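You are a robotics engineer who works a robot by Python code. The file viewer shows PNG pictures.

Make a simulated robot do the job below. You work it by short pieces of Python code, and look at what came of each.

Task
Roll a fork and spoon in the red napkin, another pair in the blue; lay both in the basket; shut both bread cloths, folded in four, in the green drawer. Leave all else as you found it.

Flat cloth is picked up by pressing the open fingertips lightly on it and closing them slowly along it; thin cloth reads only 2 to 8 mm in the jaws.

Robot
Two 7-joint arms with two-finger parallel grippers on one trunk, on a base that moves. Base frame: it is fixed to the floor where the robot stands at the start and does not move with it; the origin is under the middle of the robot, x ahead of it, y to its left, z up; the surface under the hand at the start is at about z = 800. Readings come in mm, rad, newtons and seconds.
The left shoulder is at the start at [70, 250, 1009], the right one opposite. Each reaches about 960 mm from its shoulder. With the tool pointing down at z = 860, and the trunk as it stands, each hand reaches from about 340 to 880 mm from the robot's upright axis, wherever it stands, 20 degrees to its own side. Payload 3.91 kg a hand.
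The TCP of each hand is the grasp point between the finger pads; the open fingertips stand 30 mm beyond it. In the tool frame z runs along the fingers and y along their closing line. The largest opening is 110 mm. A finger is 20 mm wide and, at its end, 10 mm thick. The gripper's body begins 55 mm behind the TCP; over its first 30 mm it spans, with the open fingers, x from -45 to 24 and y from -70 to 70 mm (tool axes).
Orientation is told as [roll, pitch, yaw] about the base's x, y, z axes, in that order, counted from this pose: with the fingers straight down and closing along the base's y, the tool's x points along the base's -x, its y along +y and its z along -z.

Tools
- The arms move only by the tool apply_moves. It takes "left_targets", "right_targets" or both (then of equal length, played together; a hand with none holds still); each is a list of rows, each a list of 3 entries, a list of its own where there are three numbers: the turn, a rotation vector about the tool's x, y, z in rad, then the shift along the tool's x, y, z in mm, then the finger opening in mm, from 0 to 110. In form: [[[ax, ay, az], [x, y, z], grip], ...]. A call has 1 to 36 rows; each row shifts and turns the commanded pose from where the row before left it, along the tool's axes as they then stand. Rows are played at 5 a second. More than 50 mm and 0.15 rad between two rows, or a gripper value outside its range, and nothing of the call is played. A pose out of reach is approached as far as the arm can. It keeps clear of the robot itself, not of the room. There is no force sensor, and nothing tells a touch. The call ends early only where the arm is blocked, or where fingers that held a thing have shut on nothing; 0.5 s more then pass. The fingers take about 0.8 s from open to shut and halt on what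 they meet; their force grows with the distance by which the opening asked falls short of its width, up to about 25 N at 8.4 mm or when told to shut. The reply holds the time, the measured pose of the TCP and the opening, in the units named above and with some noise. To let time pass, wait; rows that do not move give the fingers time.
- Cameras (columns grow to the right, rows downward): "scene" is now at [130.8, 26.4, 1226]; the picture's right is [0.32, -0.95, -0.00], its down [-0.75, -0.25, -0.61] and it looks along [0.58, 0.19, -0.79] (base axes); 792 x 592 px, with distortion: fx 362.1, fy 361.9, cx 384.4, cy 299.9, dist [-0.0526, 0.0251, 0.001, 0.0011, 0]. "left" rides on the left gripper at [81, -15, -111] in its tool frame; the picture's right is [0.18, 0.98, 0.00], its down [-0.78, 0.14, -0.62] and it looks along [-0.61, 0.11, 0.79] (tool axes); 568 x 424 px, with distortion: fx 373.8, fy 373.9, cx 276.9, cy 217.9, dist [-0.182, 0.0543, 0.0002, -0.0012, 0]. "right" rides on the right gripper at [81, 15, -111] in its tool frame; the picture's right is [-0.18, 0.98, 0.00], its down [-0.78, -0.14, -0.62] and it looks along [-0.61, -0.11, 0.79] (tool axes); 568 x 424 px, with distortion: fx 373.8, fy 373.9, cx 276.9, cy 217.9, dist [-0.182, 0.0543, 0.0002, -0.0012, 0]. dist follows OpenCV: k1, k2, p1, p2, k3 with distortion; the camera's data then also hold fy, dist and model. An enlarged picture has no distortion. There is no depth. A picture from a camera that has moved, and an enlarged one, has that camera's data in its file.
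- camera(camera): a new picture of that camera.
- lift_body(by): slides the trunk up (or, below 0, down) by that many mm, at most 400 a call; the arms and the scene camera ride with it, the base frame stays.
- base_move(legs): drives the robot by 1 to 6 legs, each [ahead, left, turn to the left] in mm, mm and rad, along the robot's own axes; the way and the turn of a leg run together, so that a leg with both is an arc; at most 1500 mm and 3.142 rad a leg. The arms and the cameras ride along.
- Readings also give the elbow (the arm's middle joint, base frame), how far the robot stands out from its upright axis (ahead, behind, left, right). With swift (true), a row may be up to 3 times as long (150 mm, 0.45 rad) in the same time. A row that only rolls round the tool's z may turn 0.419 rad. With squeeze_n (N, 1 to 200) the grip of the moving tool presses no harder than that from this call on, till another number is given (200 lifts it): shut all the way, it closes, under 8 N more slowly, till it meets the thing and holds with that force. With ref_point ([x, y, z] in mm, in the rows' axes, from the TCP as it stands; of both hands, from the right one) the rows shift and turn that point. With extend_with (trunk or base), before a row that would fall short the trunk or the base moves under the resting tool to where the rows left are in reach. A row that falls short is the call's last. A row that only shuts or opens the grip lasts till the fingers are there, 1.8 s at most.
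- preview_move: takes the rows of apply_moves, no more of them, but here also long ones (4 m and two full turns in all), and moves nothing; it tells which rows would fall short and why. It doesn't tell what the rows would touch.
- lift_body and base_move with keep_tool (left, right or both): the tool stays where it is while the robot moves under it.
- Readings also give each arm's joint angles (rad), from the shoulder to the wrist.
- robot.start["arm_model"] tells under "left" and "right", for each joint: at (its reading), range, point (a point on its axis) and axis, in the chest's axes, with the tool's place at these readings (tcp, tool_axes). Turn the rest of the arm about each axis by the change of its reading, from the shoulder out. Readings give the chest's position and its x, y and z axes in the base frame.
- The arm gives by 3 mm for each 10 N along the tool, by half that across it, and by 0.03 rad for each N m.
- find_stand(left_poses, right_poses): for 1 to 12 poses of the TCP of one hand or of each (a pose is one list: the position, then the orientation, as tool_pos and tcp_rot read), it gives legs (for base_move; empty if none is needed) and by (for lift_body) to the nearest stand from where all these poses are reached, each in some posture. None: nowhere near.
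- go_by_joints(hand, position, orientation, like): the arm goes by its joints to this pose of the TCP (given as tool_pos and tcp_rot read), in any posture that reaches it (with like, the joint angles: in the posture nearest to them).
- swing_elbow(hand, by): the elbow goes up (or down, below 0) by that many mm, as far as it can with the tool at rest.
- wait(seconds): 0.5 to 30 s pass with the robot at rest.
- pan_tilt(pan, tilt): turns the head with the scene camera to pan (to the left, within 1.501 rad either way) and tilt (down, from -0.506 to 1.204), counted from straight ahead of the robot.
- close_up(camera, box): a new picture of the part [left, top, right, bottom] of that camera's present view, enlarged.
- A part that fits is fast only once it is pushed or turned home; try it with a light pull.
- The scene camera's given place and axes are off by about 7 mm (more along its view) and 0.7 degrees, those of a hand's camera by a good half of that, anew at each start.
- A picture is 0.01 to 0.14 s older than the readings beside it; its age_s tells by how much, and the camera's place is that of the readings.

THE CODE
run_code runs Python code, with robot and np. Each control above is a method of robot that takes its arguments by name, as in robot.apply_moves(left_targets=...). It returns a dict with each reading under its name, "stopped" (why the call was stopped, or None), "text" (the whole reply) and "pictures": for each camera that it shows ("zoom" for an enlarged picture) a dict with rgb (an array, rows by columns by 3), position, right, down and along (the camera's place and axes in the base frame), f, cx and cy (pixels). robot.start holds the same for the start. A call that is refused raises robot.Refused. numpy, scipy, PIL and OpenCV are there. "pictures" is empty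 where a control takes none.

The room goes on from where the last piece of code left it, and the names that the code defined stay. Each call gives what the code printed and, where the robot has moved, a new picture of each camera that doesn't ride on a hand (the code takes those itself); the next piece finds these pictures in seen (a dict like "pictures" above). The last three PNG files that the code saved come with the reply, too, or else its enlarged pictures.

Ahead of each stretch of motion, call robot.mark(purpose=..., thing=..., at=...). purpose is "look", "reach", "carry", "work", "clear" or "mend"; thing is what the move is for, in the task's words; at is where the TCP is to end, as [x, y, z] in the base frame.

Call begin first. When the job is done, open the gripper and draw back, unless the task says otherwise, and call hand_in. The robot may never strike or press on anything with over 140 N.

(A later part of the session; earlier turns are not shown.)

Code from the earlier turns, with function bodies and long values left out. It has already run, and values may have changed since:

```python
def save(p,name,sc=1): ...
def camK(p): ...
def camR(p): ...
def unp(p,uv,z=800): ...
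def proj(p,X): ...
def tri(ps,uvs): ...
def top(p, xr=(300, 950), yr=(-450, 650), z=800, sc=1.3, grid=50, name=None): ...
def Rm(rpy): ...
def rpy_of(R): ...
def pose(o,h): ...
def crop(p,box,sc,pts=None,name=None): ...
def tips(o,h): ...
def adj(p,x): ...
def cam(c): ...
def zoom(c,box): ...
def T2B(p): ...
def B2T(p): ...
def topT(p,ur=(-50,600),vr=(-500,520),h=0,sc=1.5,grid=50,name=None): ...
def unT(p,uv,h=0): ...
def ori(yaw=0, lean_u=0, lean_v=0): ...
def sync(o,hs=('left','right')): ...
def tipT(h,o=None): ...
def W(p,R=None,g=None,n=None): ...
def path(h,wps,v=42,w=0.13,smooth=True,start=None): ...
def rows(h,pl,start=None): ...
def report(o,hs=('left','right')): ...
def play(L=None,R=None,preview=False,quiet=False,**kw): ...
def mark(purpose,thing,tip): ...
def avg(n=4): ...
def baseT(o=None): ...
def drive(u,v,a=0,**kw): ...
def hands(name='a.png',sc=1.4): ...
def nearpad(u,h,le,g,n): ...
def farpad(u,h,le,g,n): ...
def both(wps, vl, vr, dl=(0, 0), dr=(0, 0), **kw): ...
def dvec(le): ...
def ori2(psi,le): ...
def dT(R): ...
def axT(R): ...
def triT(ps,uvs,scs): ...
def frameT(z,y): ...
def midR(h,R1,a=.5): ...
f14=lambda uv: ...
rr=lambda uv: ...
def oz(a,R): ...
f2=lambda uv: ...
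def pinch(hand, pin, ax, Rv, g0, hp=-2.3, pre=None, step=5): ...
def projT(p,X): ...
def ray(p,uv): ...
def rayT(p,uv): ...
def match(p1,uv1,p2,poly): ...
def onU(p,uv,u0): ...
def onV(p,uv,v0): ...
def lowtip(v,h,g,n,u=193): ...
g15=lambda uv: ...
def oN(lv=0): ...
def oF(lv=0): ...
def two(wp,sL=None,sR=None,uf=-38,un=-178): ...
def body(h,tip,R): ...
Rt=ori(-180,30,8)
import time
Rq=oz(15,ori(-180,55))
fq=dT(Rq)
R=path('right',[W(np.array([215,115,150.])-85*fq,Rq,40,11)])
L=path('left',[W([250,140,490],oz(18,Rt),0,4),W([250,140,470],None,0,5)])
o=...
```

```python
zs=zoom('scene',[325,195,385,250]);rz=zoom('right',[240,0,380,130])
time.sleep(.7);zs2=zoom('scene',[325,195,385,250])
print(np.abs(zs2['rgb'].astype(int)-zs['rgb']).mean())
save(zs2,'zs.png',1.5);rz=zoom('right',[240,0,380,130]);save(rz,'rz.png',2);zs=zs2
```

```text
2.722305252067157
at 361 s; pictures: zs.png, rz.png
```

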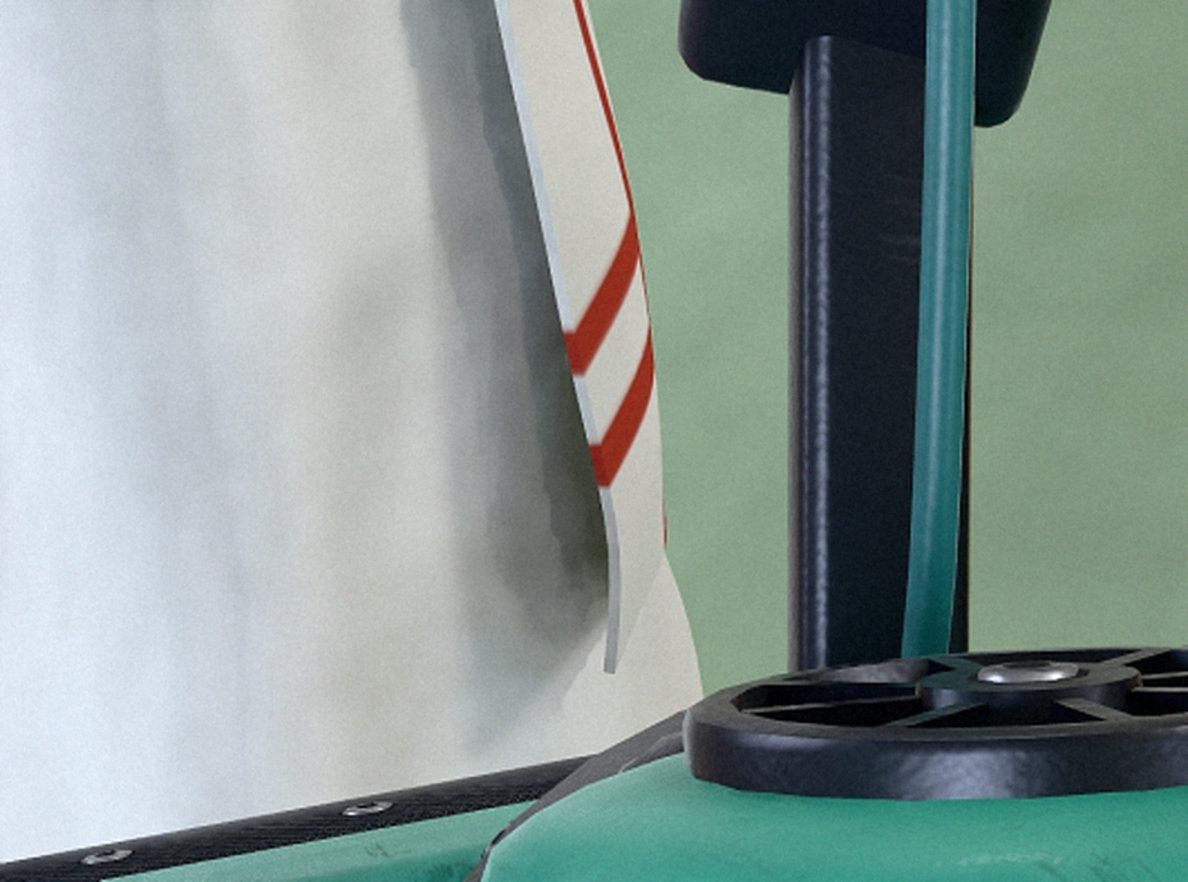

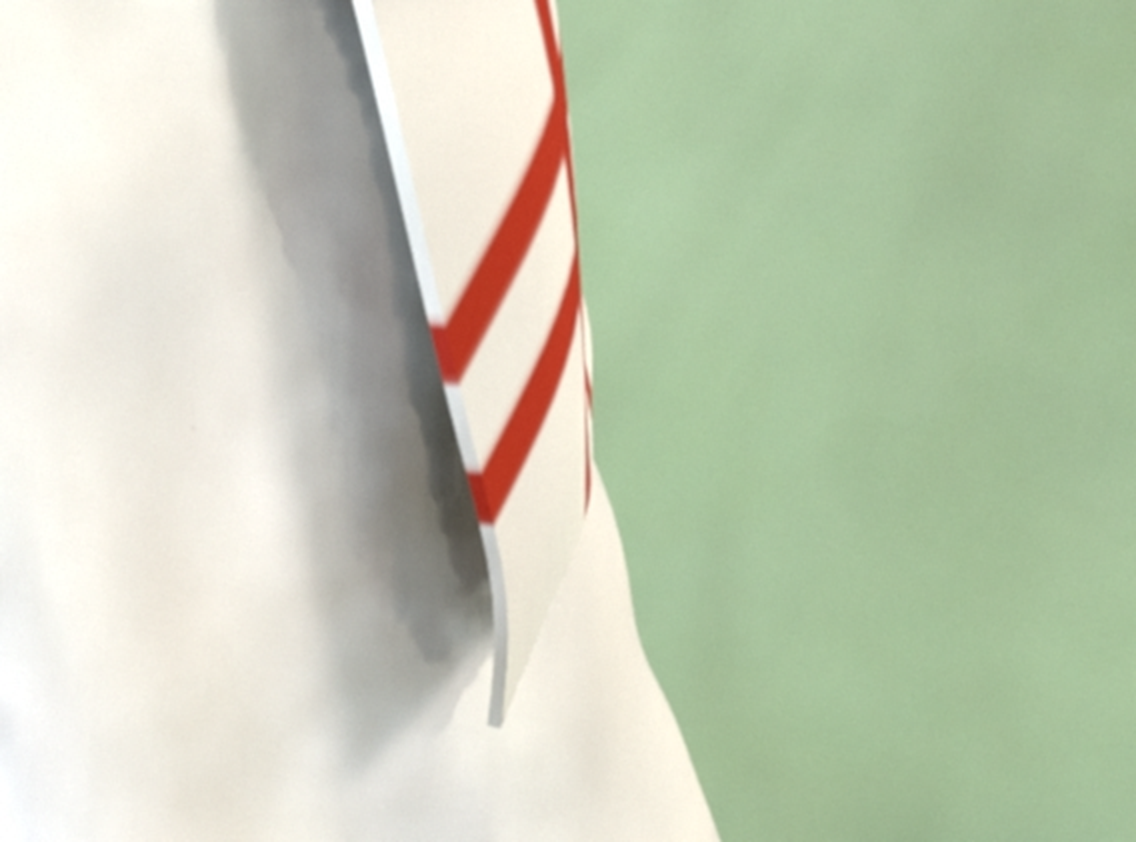

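```python
P=[]
for n,a,b in [('Q',(610,672),(495,726)),('s1',(598,466),(481,497)),('s2',(572,353),(444,353)),('b1',(665,535),(587,500)),('x',(635,228),(560,122))]:
    X,e=triT([zs,rz],[a,b],[1.5,2]);P.append(X);print(n,X,e,np.linalg.norm(X-P[0]).round(1))
print(B2T(rz['position']),B2T(zs['position']),np.linalg.norm(P[0]-tipT('left')))
```

```text
Q [181.9  95.5 189.1] [1.6 1.6] 0.0
s1 [185.9  95.2 212.6] [1.4 1.4] 23.8
s2 [186.6  96.6 226.2] [1.3 1.3] 37.4
b1 [206.6  91.1 185.9] [1.7 1.7] 25.3
x [205.6  91.3 226.5] [1.3 1.3] 44.5
[ 85.01944207  68.99447869 345.05728942] [-260.16424898   48.0587819   584.86571972] 292.4425926570888
at 361 s; pictures: none, as the robot has not moved
```

```python
Rq=oz(5,ori(-180,48));fq=dT(Rq)
G=np.array([200.3,91.5,198.8])
R=path('right',[W(G-36*fq,Rq,32,3)])
o=play(None,R+path('right',[W(G,Rq,30,3)],start=R[-1]),preview=True)
if 'every row' in o['text']:
    mark('reach','white bread cloth',G)
    o=play(None,R)
    rz2=zoom('right',[210,60,400,240]);save(rz2,'rz.png',2)
```

```text
6 rows {'right': (np.float64(12.9), np.float64(0.071))} every row is in reach
right tip [172.9  89.3 222.5] err [-0.8  0.1 -0.4] rerr [-0.002 -0.002 -0.005] w 32.0 q [1.51, 0.28, -1.5, 2.08, -2.44, 1.72, 1.61]
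t 362.6 stopped None
at 363 s; pictures: scene, rz.png
```

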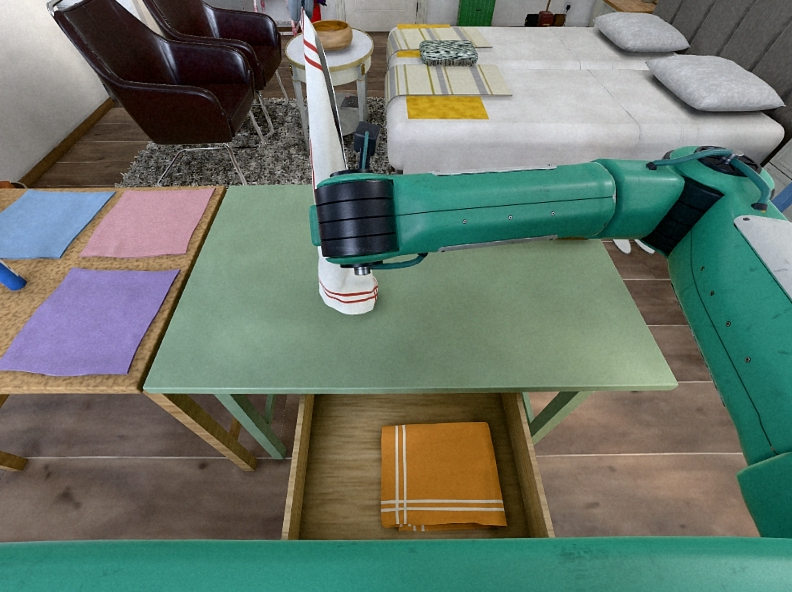

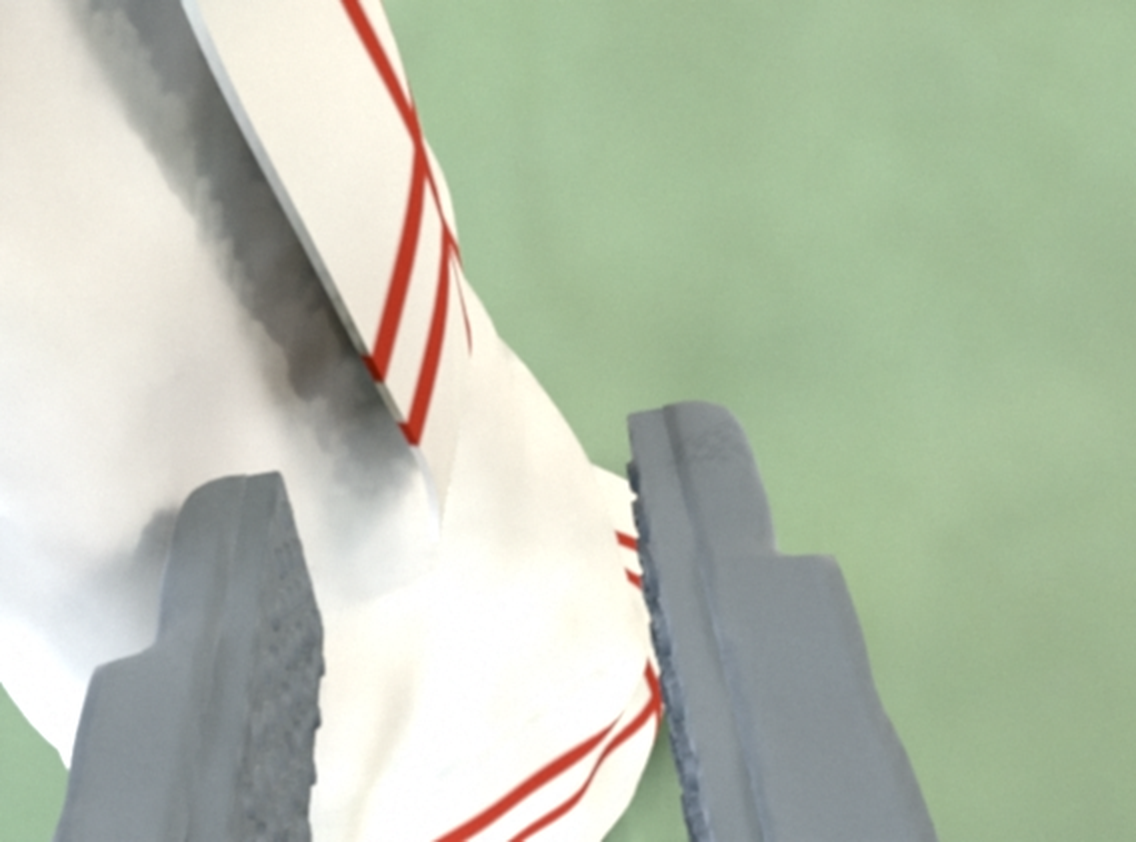

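```python
import inspect
for a,b in (((481,497),(409,433)),((444,353),(372,367)),((495,726),(437,540))):
    print(triT([rz,rz2],[a,b],[2,2]))
```

```text
(array([186.8,  96.5, 212.3]), array([0.2, 0.2]))
(array([189.6,  98.4, 223.6]), array([0.2, 0.2]))
(array([181.9,  96.7, 189.9]), array([0.2, 0.2]))
at 363 s; pictures: none, as the robot has not moved
```

```python
l,r=hands('a.png')
s=cam('scene');save(s['rgb'],'s.png',1.5)
print(tipT('left'),tipT('right'),dT(Rq))
G=np.array([200.3,92.5,199.3])
for P in ([182,96.7,190],G,[186.8,96.5,212.3]): print(projT(r,P))
```

```text
[250. 140. 470.] [173.64859034  89.16830379 222.88870183] [ 0.74031694  0.06476934 -0.66913061]
[[277.41437491 172.32004826]]
[[281.80740195 132.14351843]]
[[271.18210329 148.88048835]]
at 363 s; pictures: a.png, s.png
```

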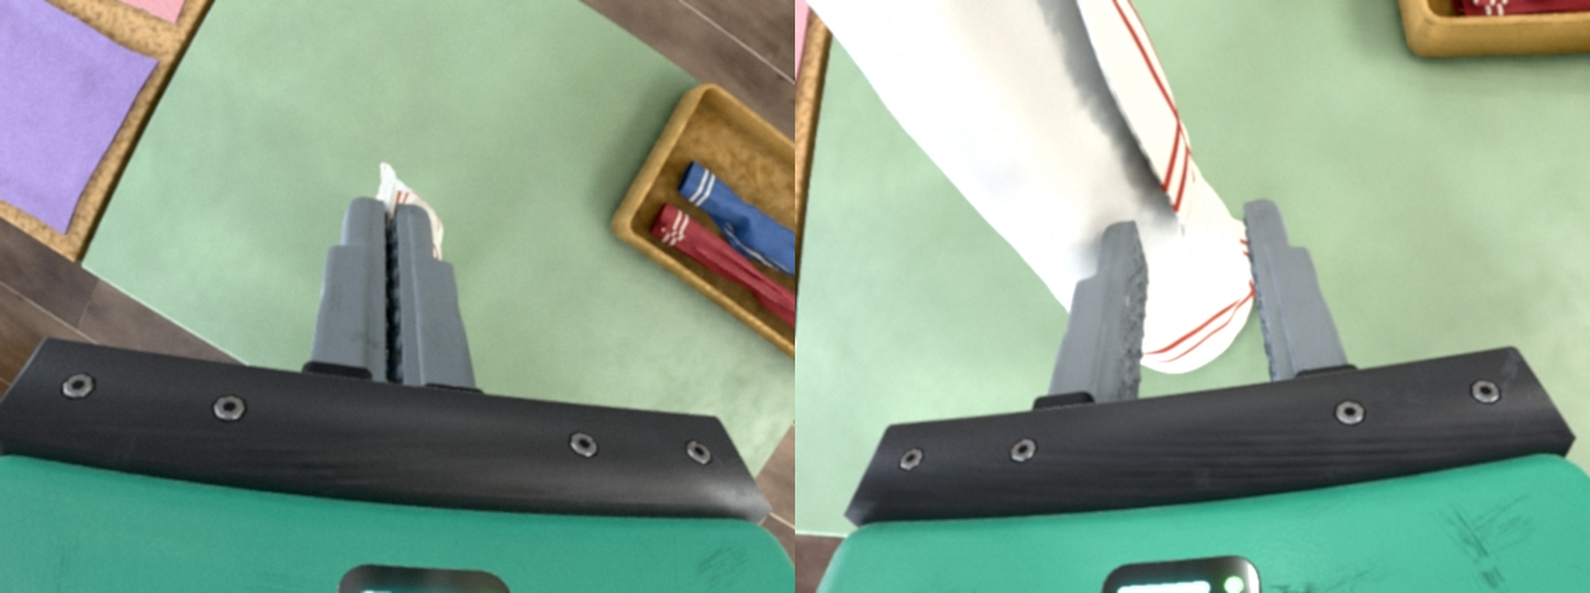

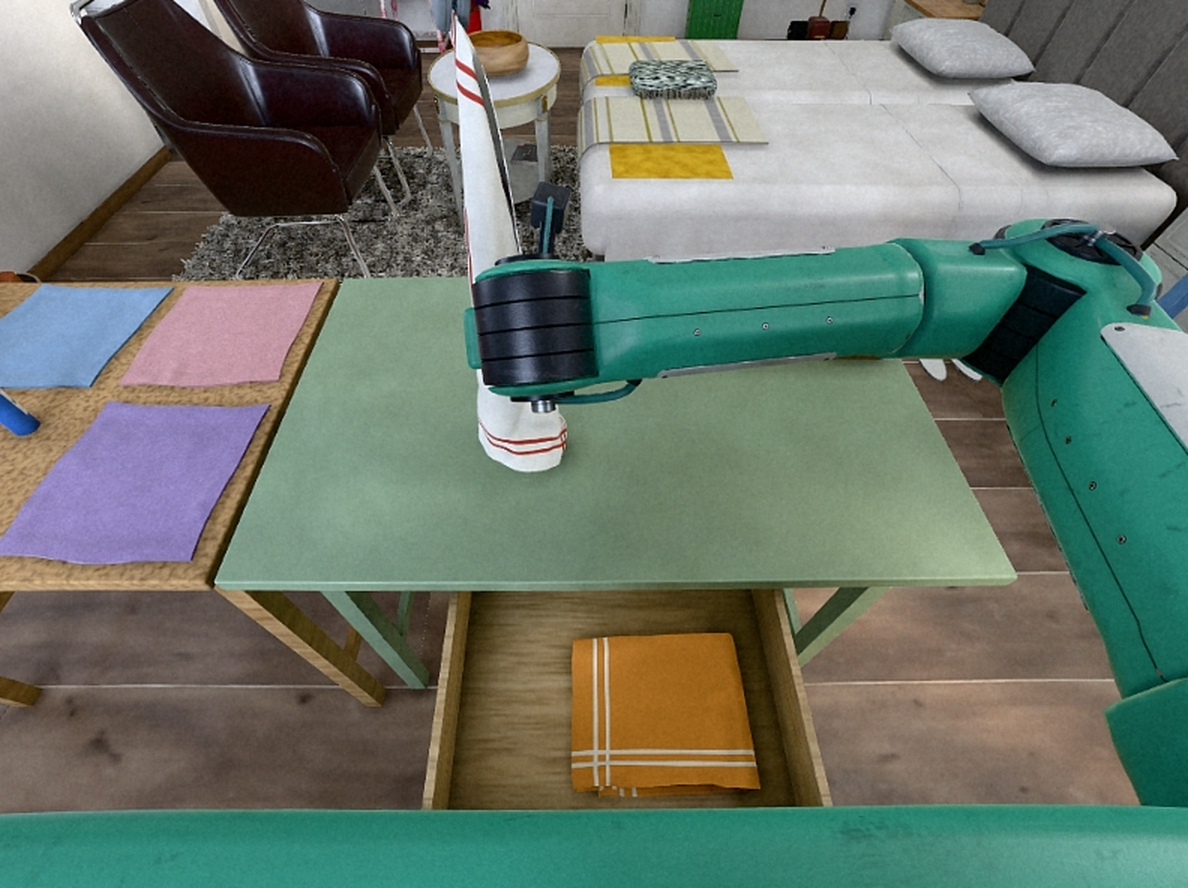

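```python
G=np.array([200.5,93.5,199.5])
mark('reach','white bread cloth',G)
o=play(R=path('right',[W(G,Rq,30,3)]))
rz3=zoom('right',[190,40,390,260]);save(rz3['rgb'],'z.png',1)
l,r=hands('a.png')
```

```text
right tip [199.9  93.5 199.7] err [-0.6  0.   0.2] rerr [-0.003 -0.001 -0.005] w 29.1 q [1.48, 0.28, -1.53, 2.0, -2.49, 1.65, 1.57]
t 363.8 stopped None
at 364 s; pictures: scene, z.png, a.png
```

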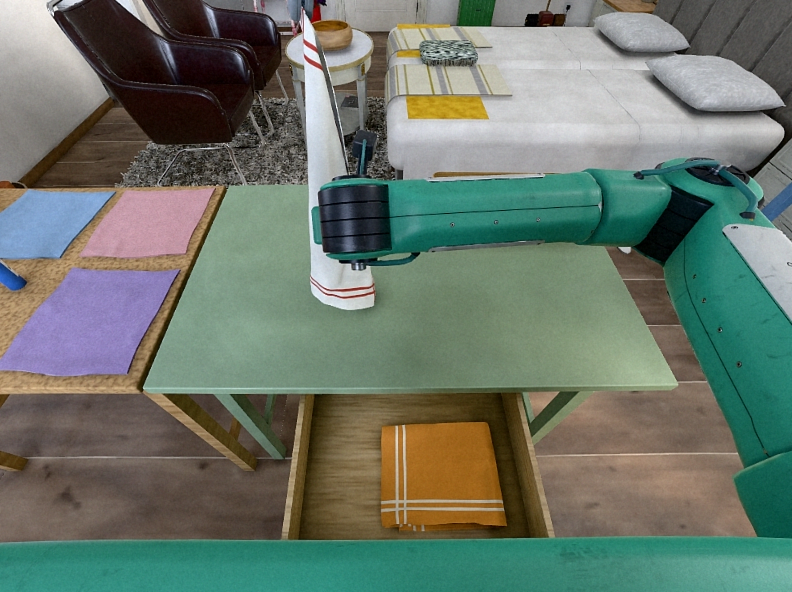

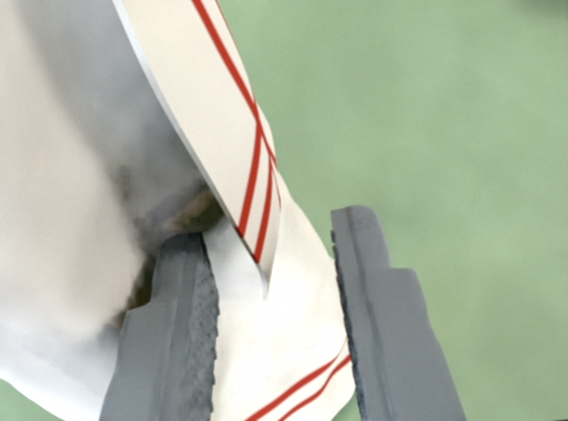

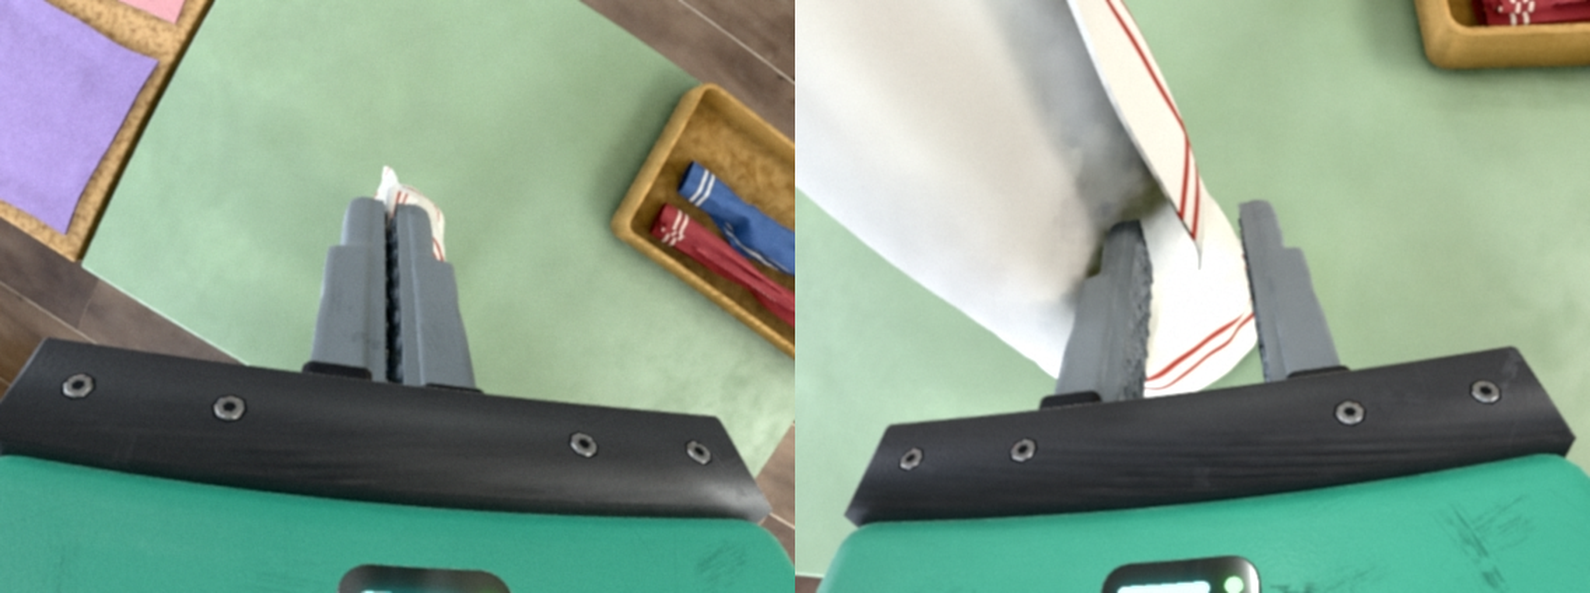

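```python
for P in ([186.8,96.5,212.3],[189.6,98.4,223.6],[182,96.7,190]): print(projT(rz3,P))
rz3=zoom('right',[200,20,400,220]);save(rz3['rgb'],'z.png',2)
print(rz3['rgb'].shape, rz3['f'])
print(B2T(rz3['position']))
for P in ([186.8,96.5,212.3],[189.6,98.4,223.6],[182,96.7,190]): print(projT(rz3,P)*2)
lz=zoom('left',[240,90,360,210]);save(lz['rgb'],'lz.png',1.5)
```

```text
[[255.15754356 297.1206837 ]]
[[237.60207491 271.01859148]]
[[267.34601389 337.22357273]]
(421, 568, 3) 730.8
[151.63047538  78.3837257  353.51146106]
[[460.71060051 734.14989697]]
[[422.82144343 677.93564474]]
[[487.09349161 820.52120037]]
at 365 s; pictures: z.png, lz.png
```

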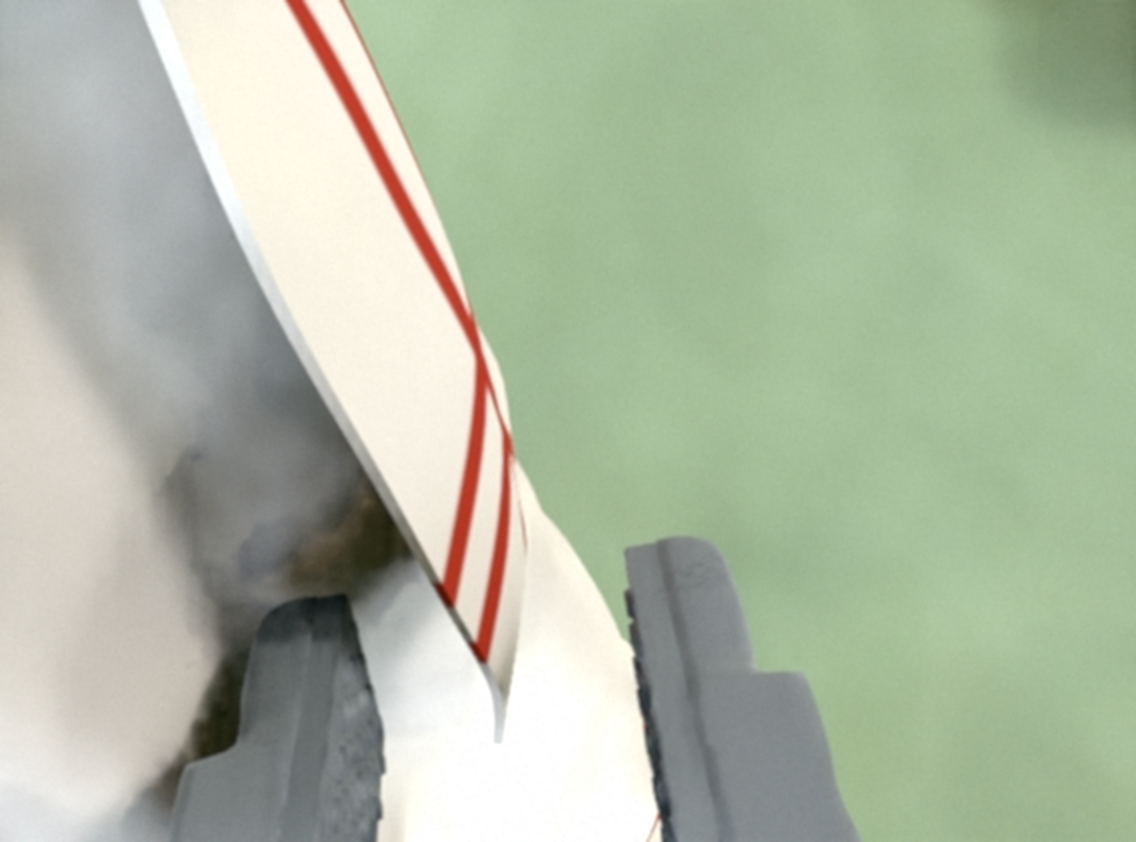

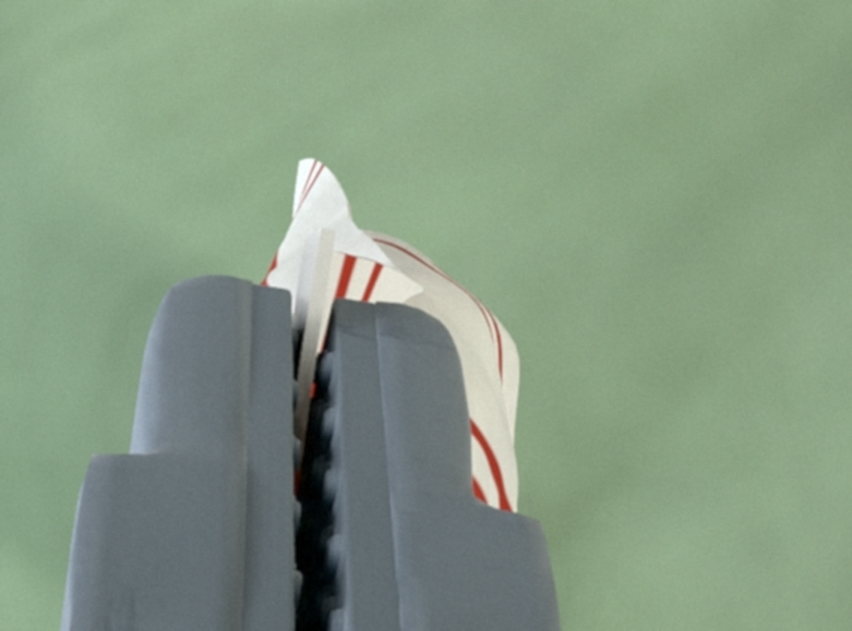

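```python
G2=G+np.array([10,0.5,-1.5])
mark('reach','white bread cloth',G2)
o=play(R=path('right',[W(G2,Rq,16,2),W(None,None,0,1),W(None,None,0,2)]))
rz4=zoom('right',[200,20,400,220]);save(rz4['rgb'],'z.png',2)
l,r=hands('a.png')
```

```text
right tip [209.9  93.7 198.5] err [-0.6 -0.3  0.5] rerr [-0.003  0.    -0.005] w 1.9 q [1.48, 0.28, -1.53, 1.97, -2.49, 1.63, 1.56]
t 366.9 stopped None
at 368 s; pictures: scene, z.png, a.png
```

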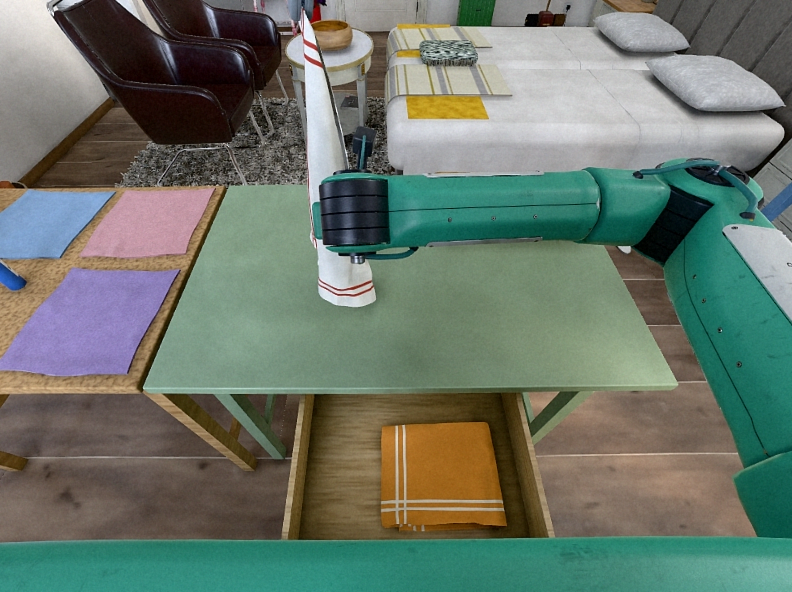

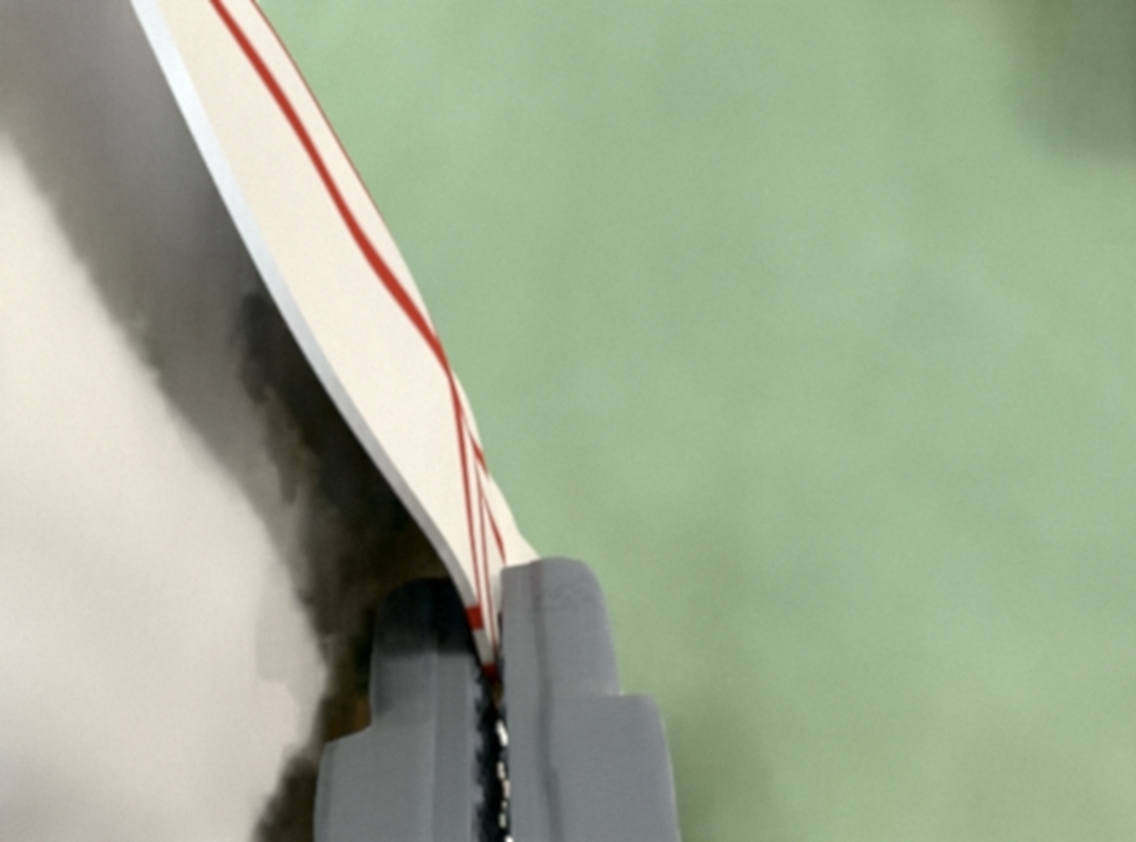

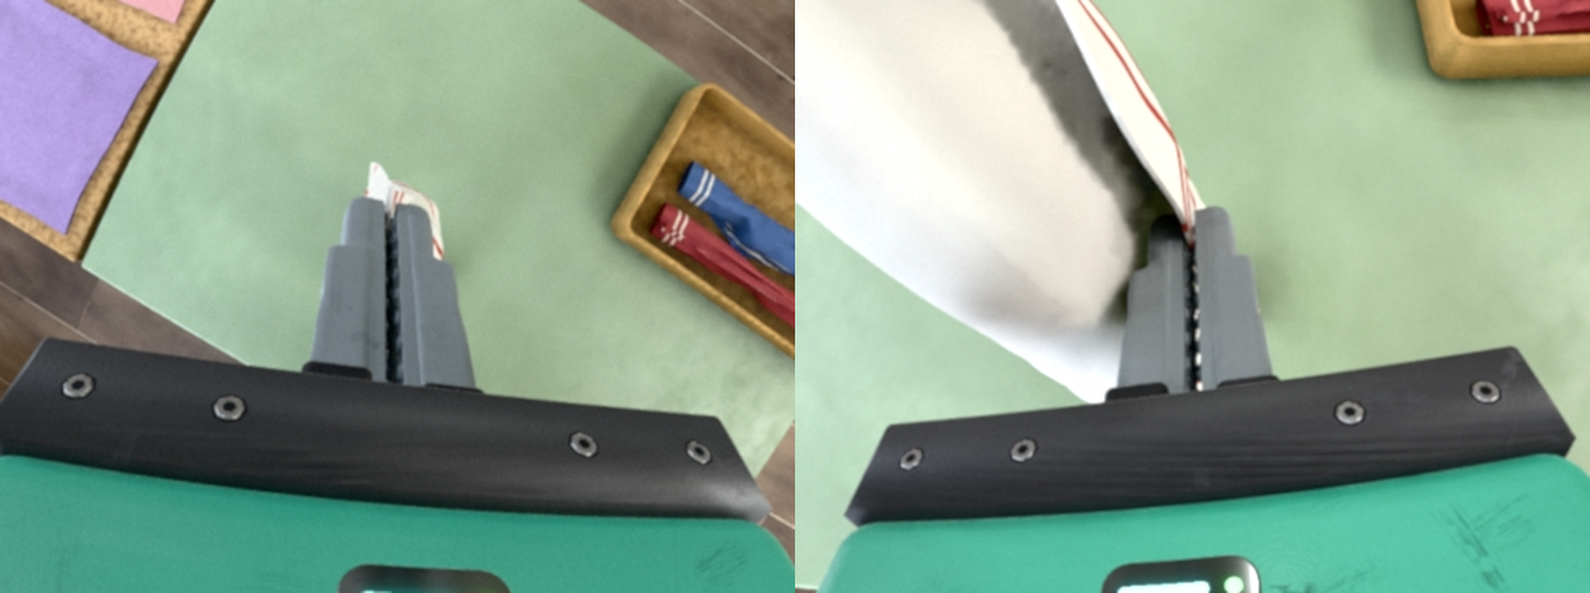

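```python
print(B2T(cam('scene')['position']))
v0=140
RL=lambda lv=0,lu=20: ori(-180,lu,lv)
RR=lambda lv=0,lu=-8: ori(-180,lu,lv)
Lp=path('left',[W([268,140,452],oz(9,ori(-180,25,4)),0,7),W([276,v0,410],RL(),0,8)])
Rp=path('right',[W([130,100,232],oz(4,ori(-180,33)),0,4),W([50,118,300],oz(2,ori(-180,14)),0,5),W([10,v0,410],RR(),0,6)])
for a,b in zip(Lp,Rp):
    pa=B2T(a[0]+30*a[1][:,2]);pb=B2T(b[0]+30*b[1][:,2]);print(pa.round(),pb.round(),np.linalg.norm(pa-pb).round())
play(Lp,Rp,preview=True)
def twoW(wp,sL=None,sR=None,uf=285,un=6,luf=20,lun=-8):
    return (path('left',[W([uf,v,h],RL(lv,luf),g,n) for v,h,lv,g,n in wp],start=sL),path('right',[W([un,v,h],RR(lv,lun),g,n) for v,h,lv,g,n in wp],start=sR))
L2,R2=twoW([(100,360,0,0,3),(-100,170,10,0,8),(0,130,-20,0,6),(80,8,-33,0,7)],sL=Lp[-1],sR=Rp[-1])
play(Lp+L2,Rp+R2,preview=True)
```

```text
[-259.94221049   48.23401932  584.56713308]
[253. 140. 468.] [189.  95. 205.] 275.0
[256. 140. 466.] [168.  96. 213.] 272.0
[259. 140. 464.] [149.  98. 222.] 270.0
[262. 140. 461.] [130. 100. 232.] 268.0
[264. 140. 459.] [112. 103. 243.] 267.0
[266. 140. 455.] [ 94. 106. 256.] 266.0
[268. 140. 452.] [ 76. 110. 270.] 266.0
[269. 140. 448.] [ 62. 114. 285.] 266.0
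[271. 140. 444.] [ 50. 118. 300.] 265.0
[272. 140. 439.] [ 41. 122. 316.] 263.0
[273. 140. 434.] [ 32. 125. 333.] 262.0
[274. 140. 429.] [ 24. 129. 351.] 262.0
[275. 140. 423.] [ 18. 133. 370.] 263.0
[276. 140. 417.] [ 13. 136. 389.] 264.0
[276. 140. 410.] [ 10. 140. 410.] 266.0
15 rows {'left': (np.float64(6.5), np.float64(0.031)), 'right': (np.float64(21.9), np.float64(0.067))} every row is in reach
39 rows {'left': (np.float64(44.8), np.float64(0.087)), 'right': (np.float64(44.9), np.float64(0.087))} every row is in reach
at 368 s; pictures: scene
```

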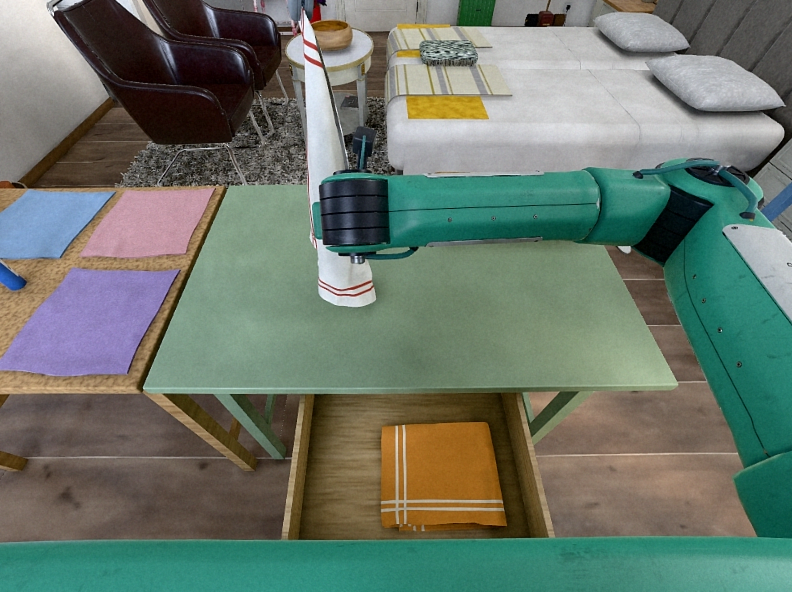

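```python
mark('work','white bread cloth',[10,v0,410])
o=play(Lp,Rp)
l,r=hands('a.png')
s=cam('scene');save(s['rgb'],'s.png',1.5)
```

```text
left tip [274.4 140.1 410.4] err [-1.6  0.1  0.4] rerr [-0.003 -0.002 -0.002] w 1.9 q [2.09, 0.43, -1.68, 1.48, 1.73, -1.55, -2.1]
right tip [  9.4 141.1 409.4] err [-0.6  1.1 -0.6] rerr [-0.003 -0.002 -0.001] w 1.9 q [2.02, 0.11, -1.37, 1.64, -0.96, 1.77, 1.65]
t 371.9 stopped None
at 373 s; pictures: scene, a.png, s.png
```

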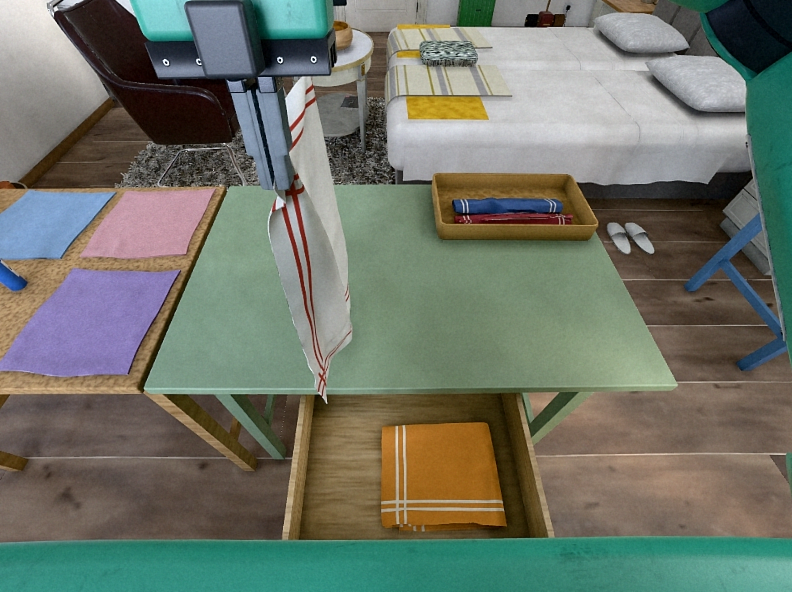

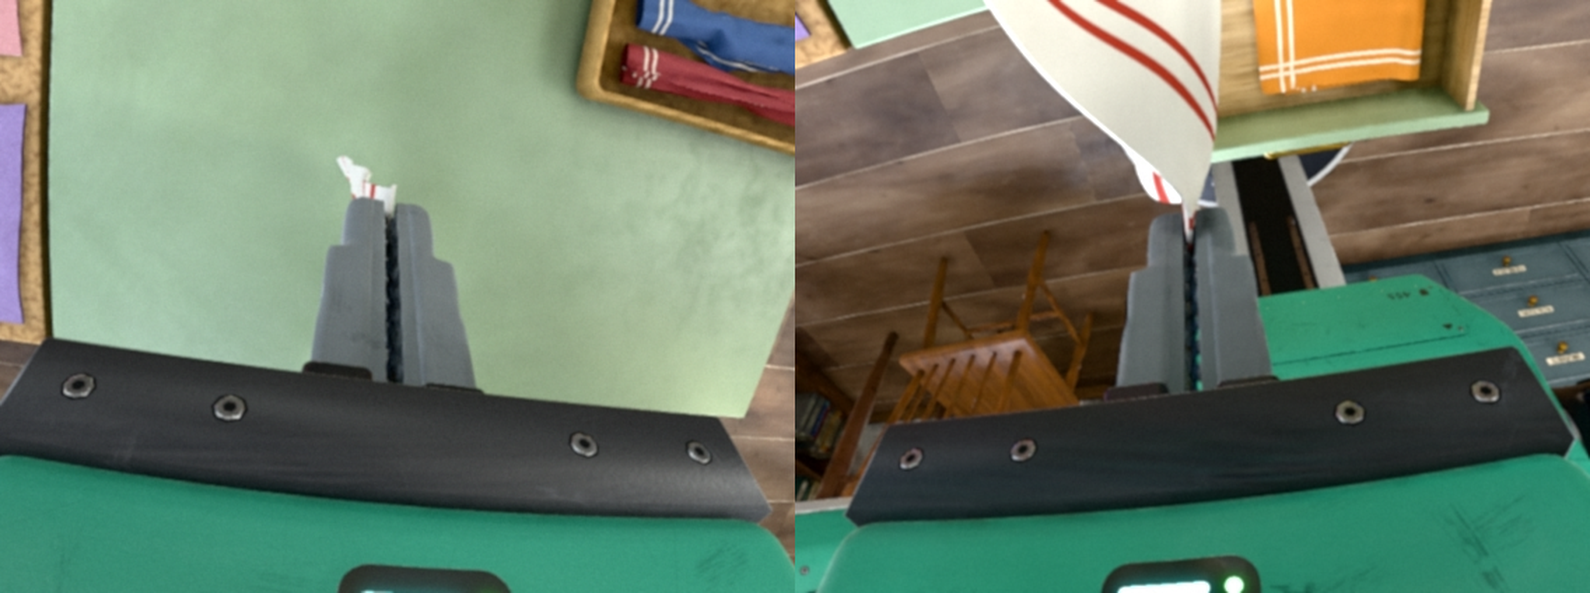

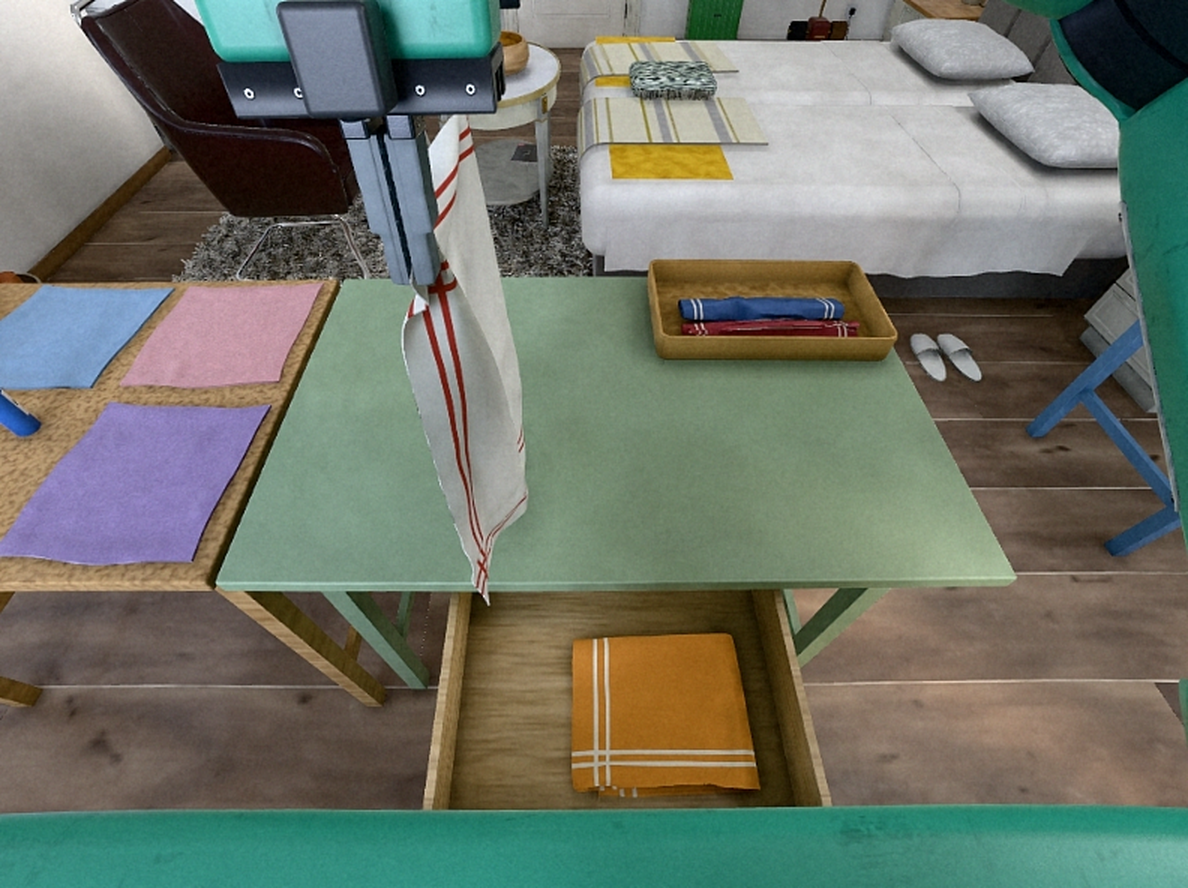

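```python
sz=zoom('scene',[210,60,410,260]);save(sz['rgb'],'z1.png',1.5)
sz2=zoom('scene',[230,230,410,410]);save(sz2['rgb'],'z2.png',1.5)
lz=zoom('left',[200,60,360,200]);save(lz['rgb'],'lz.png',1.5)
```

```text
at 374 s; pictures: z1.png, z2.png, lz.png
```

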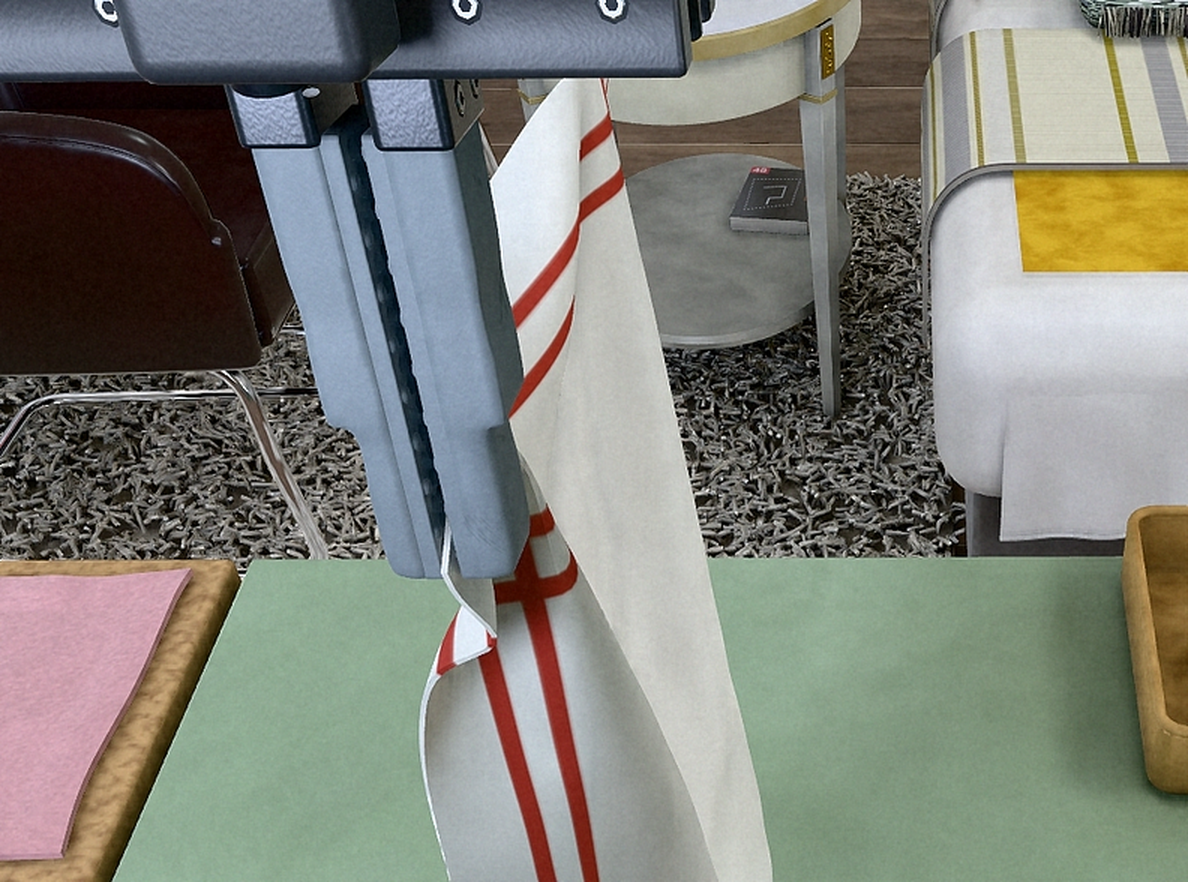

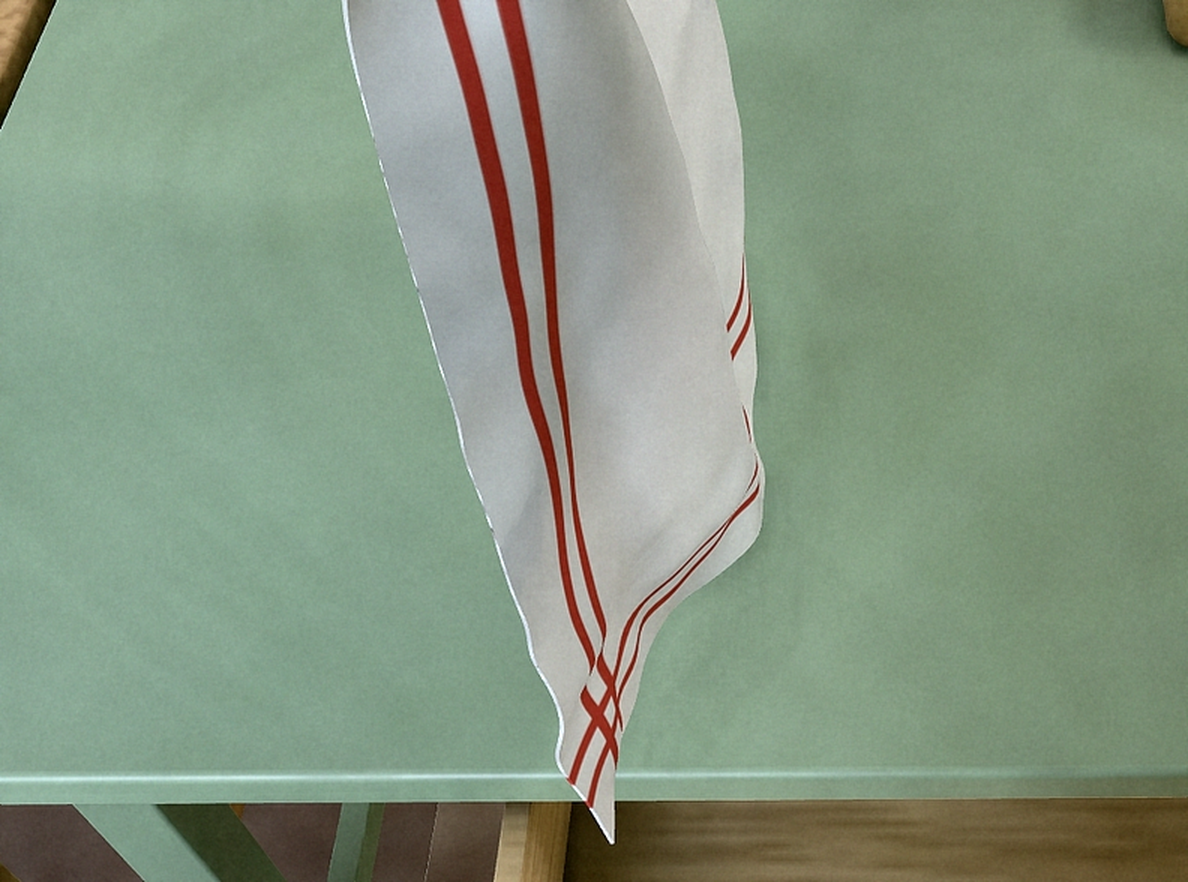

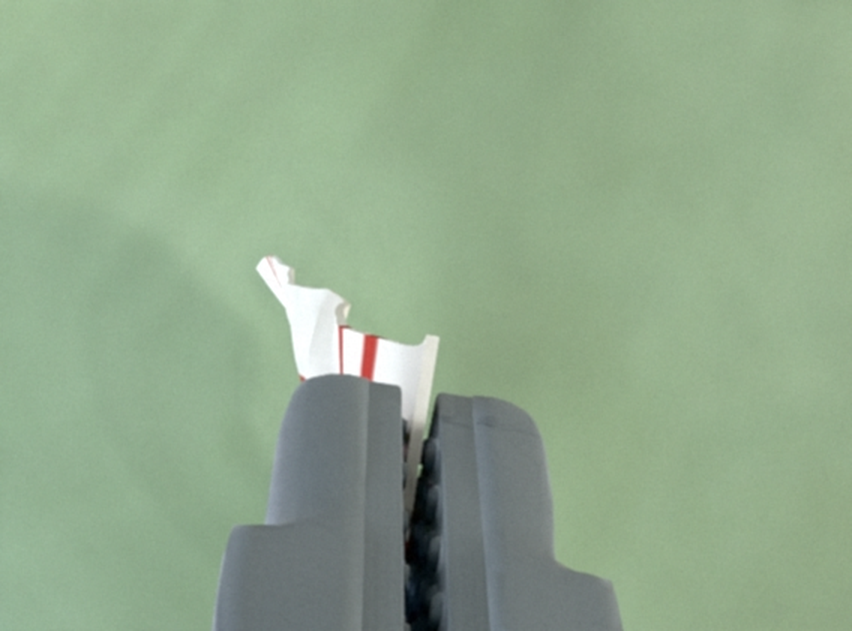

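```python
mark('work','white bread cloth',[297,v0,410])
o=play(path('left',[W([297,v0,410],RL(0,23),0,3)]),path('right',[W([6,v0,410],RR(0,-14),0,3)]))
sz=zoom('scene',[210,60,410,260]);save(sz['rgb'],'z1.png',1.2)
sz2=zoom('scene',[230,230,410,410]);save(sz2['rgb'],'z2.png',1.2)
l,r=hands('a.png')
```

```text
left tip [296.1 139.9 409.9] err [-0.9 -0.1 -0.1] rerr [-0.003  0.001 -0.002] w 1.9 q [2.08, 0.41, -1.68, 1.45, 1.68, -1.52, -2.12]
right tip [  5.2 141.6 410. ] err [-0.8  1.6 -0. ] rerr [-0.005 -0.001  0.001] w 1.9 q [1.99, 0.1, -1.36, 1.6, -0.89, 1.79, 1.64]
t 374.9 stopped None
at 376 s; pictures: scene, z1.png, z2.png, a.png
```

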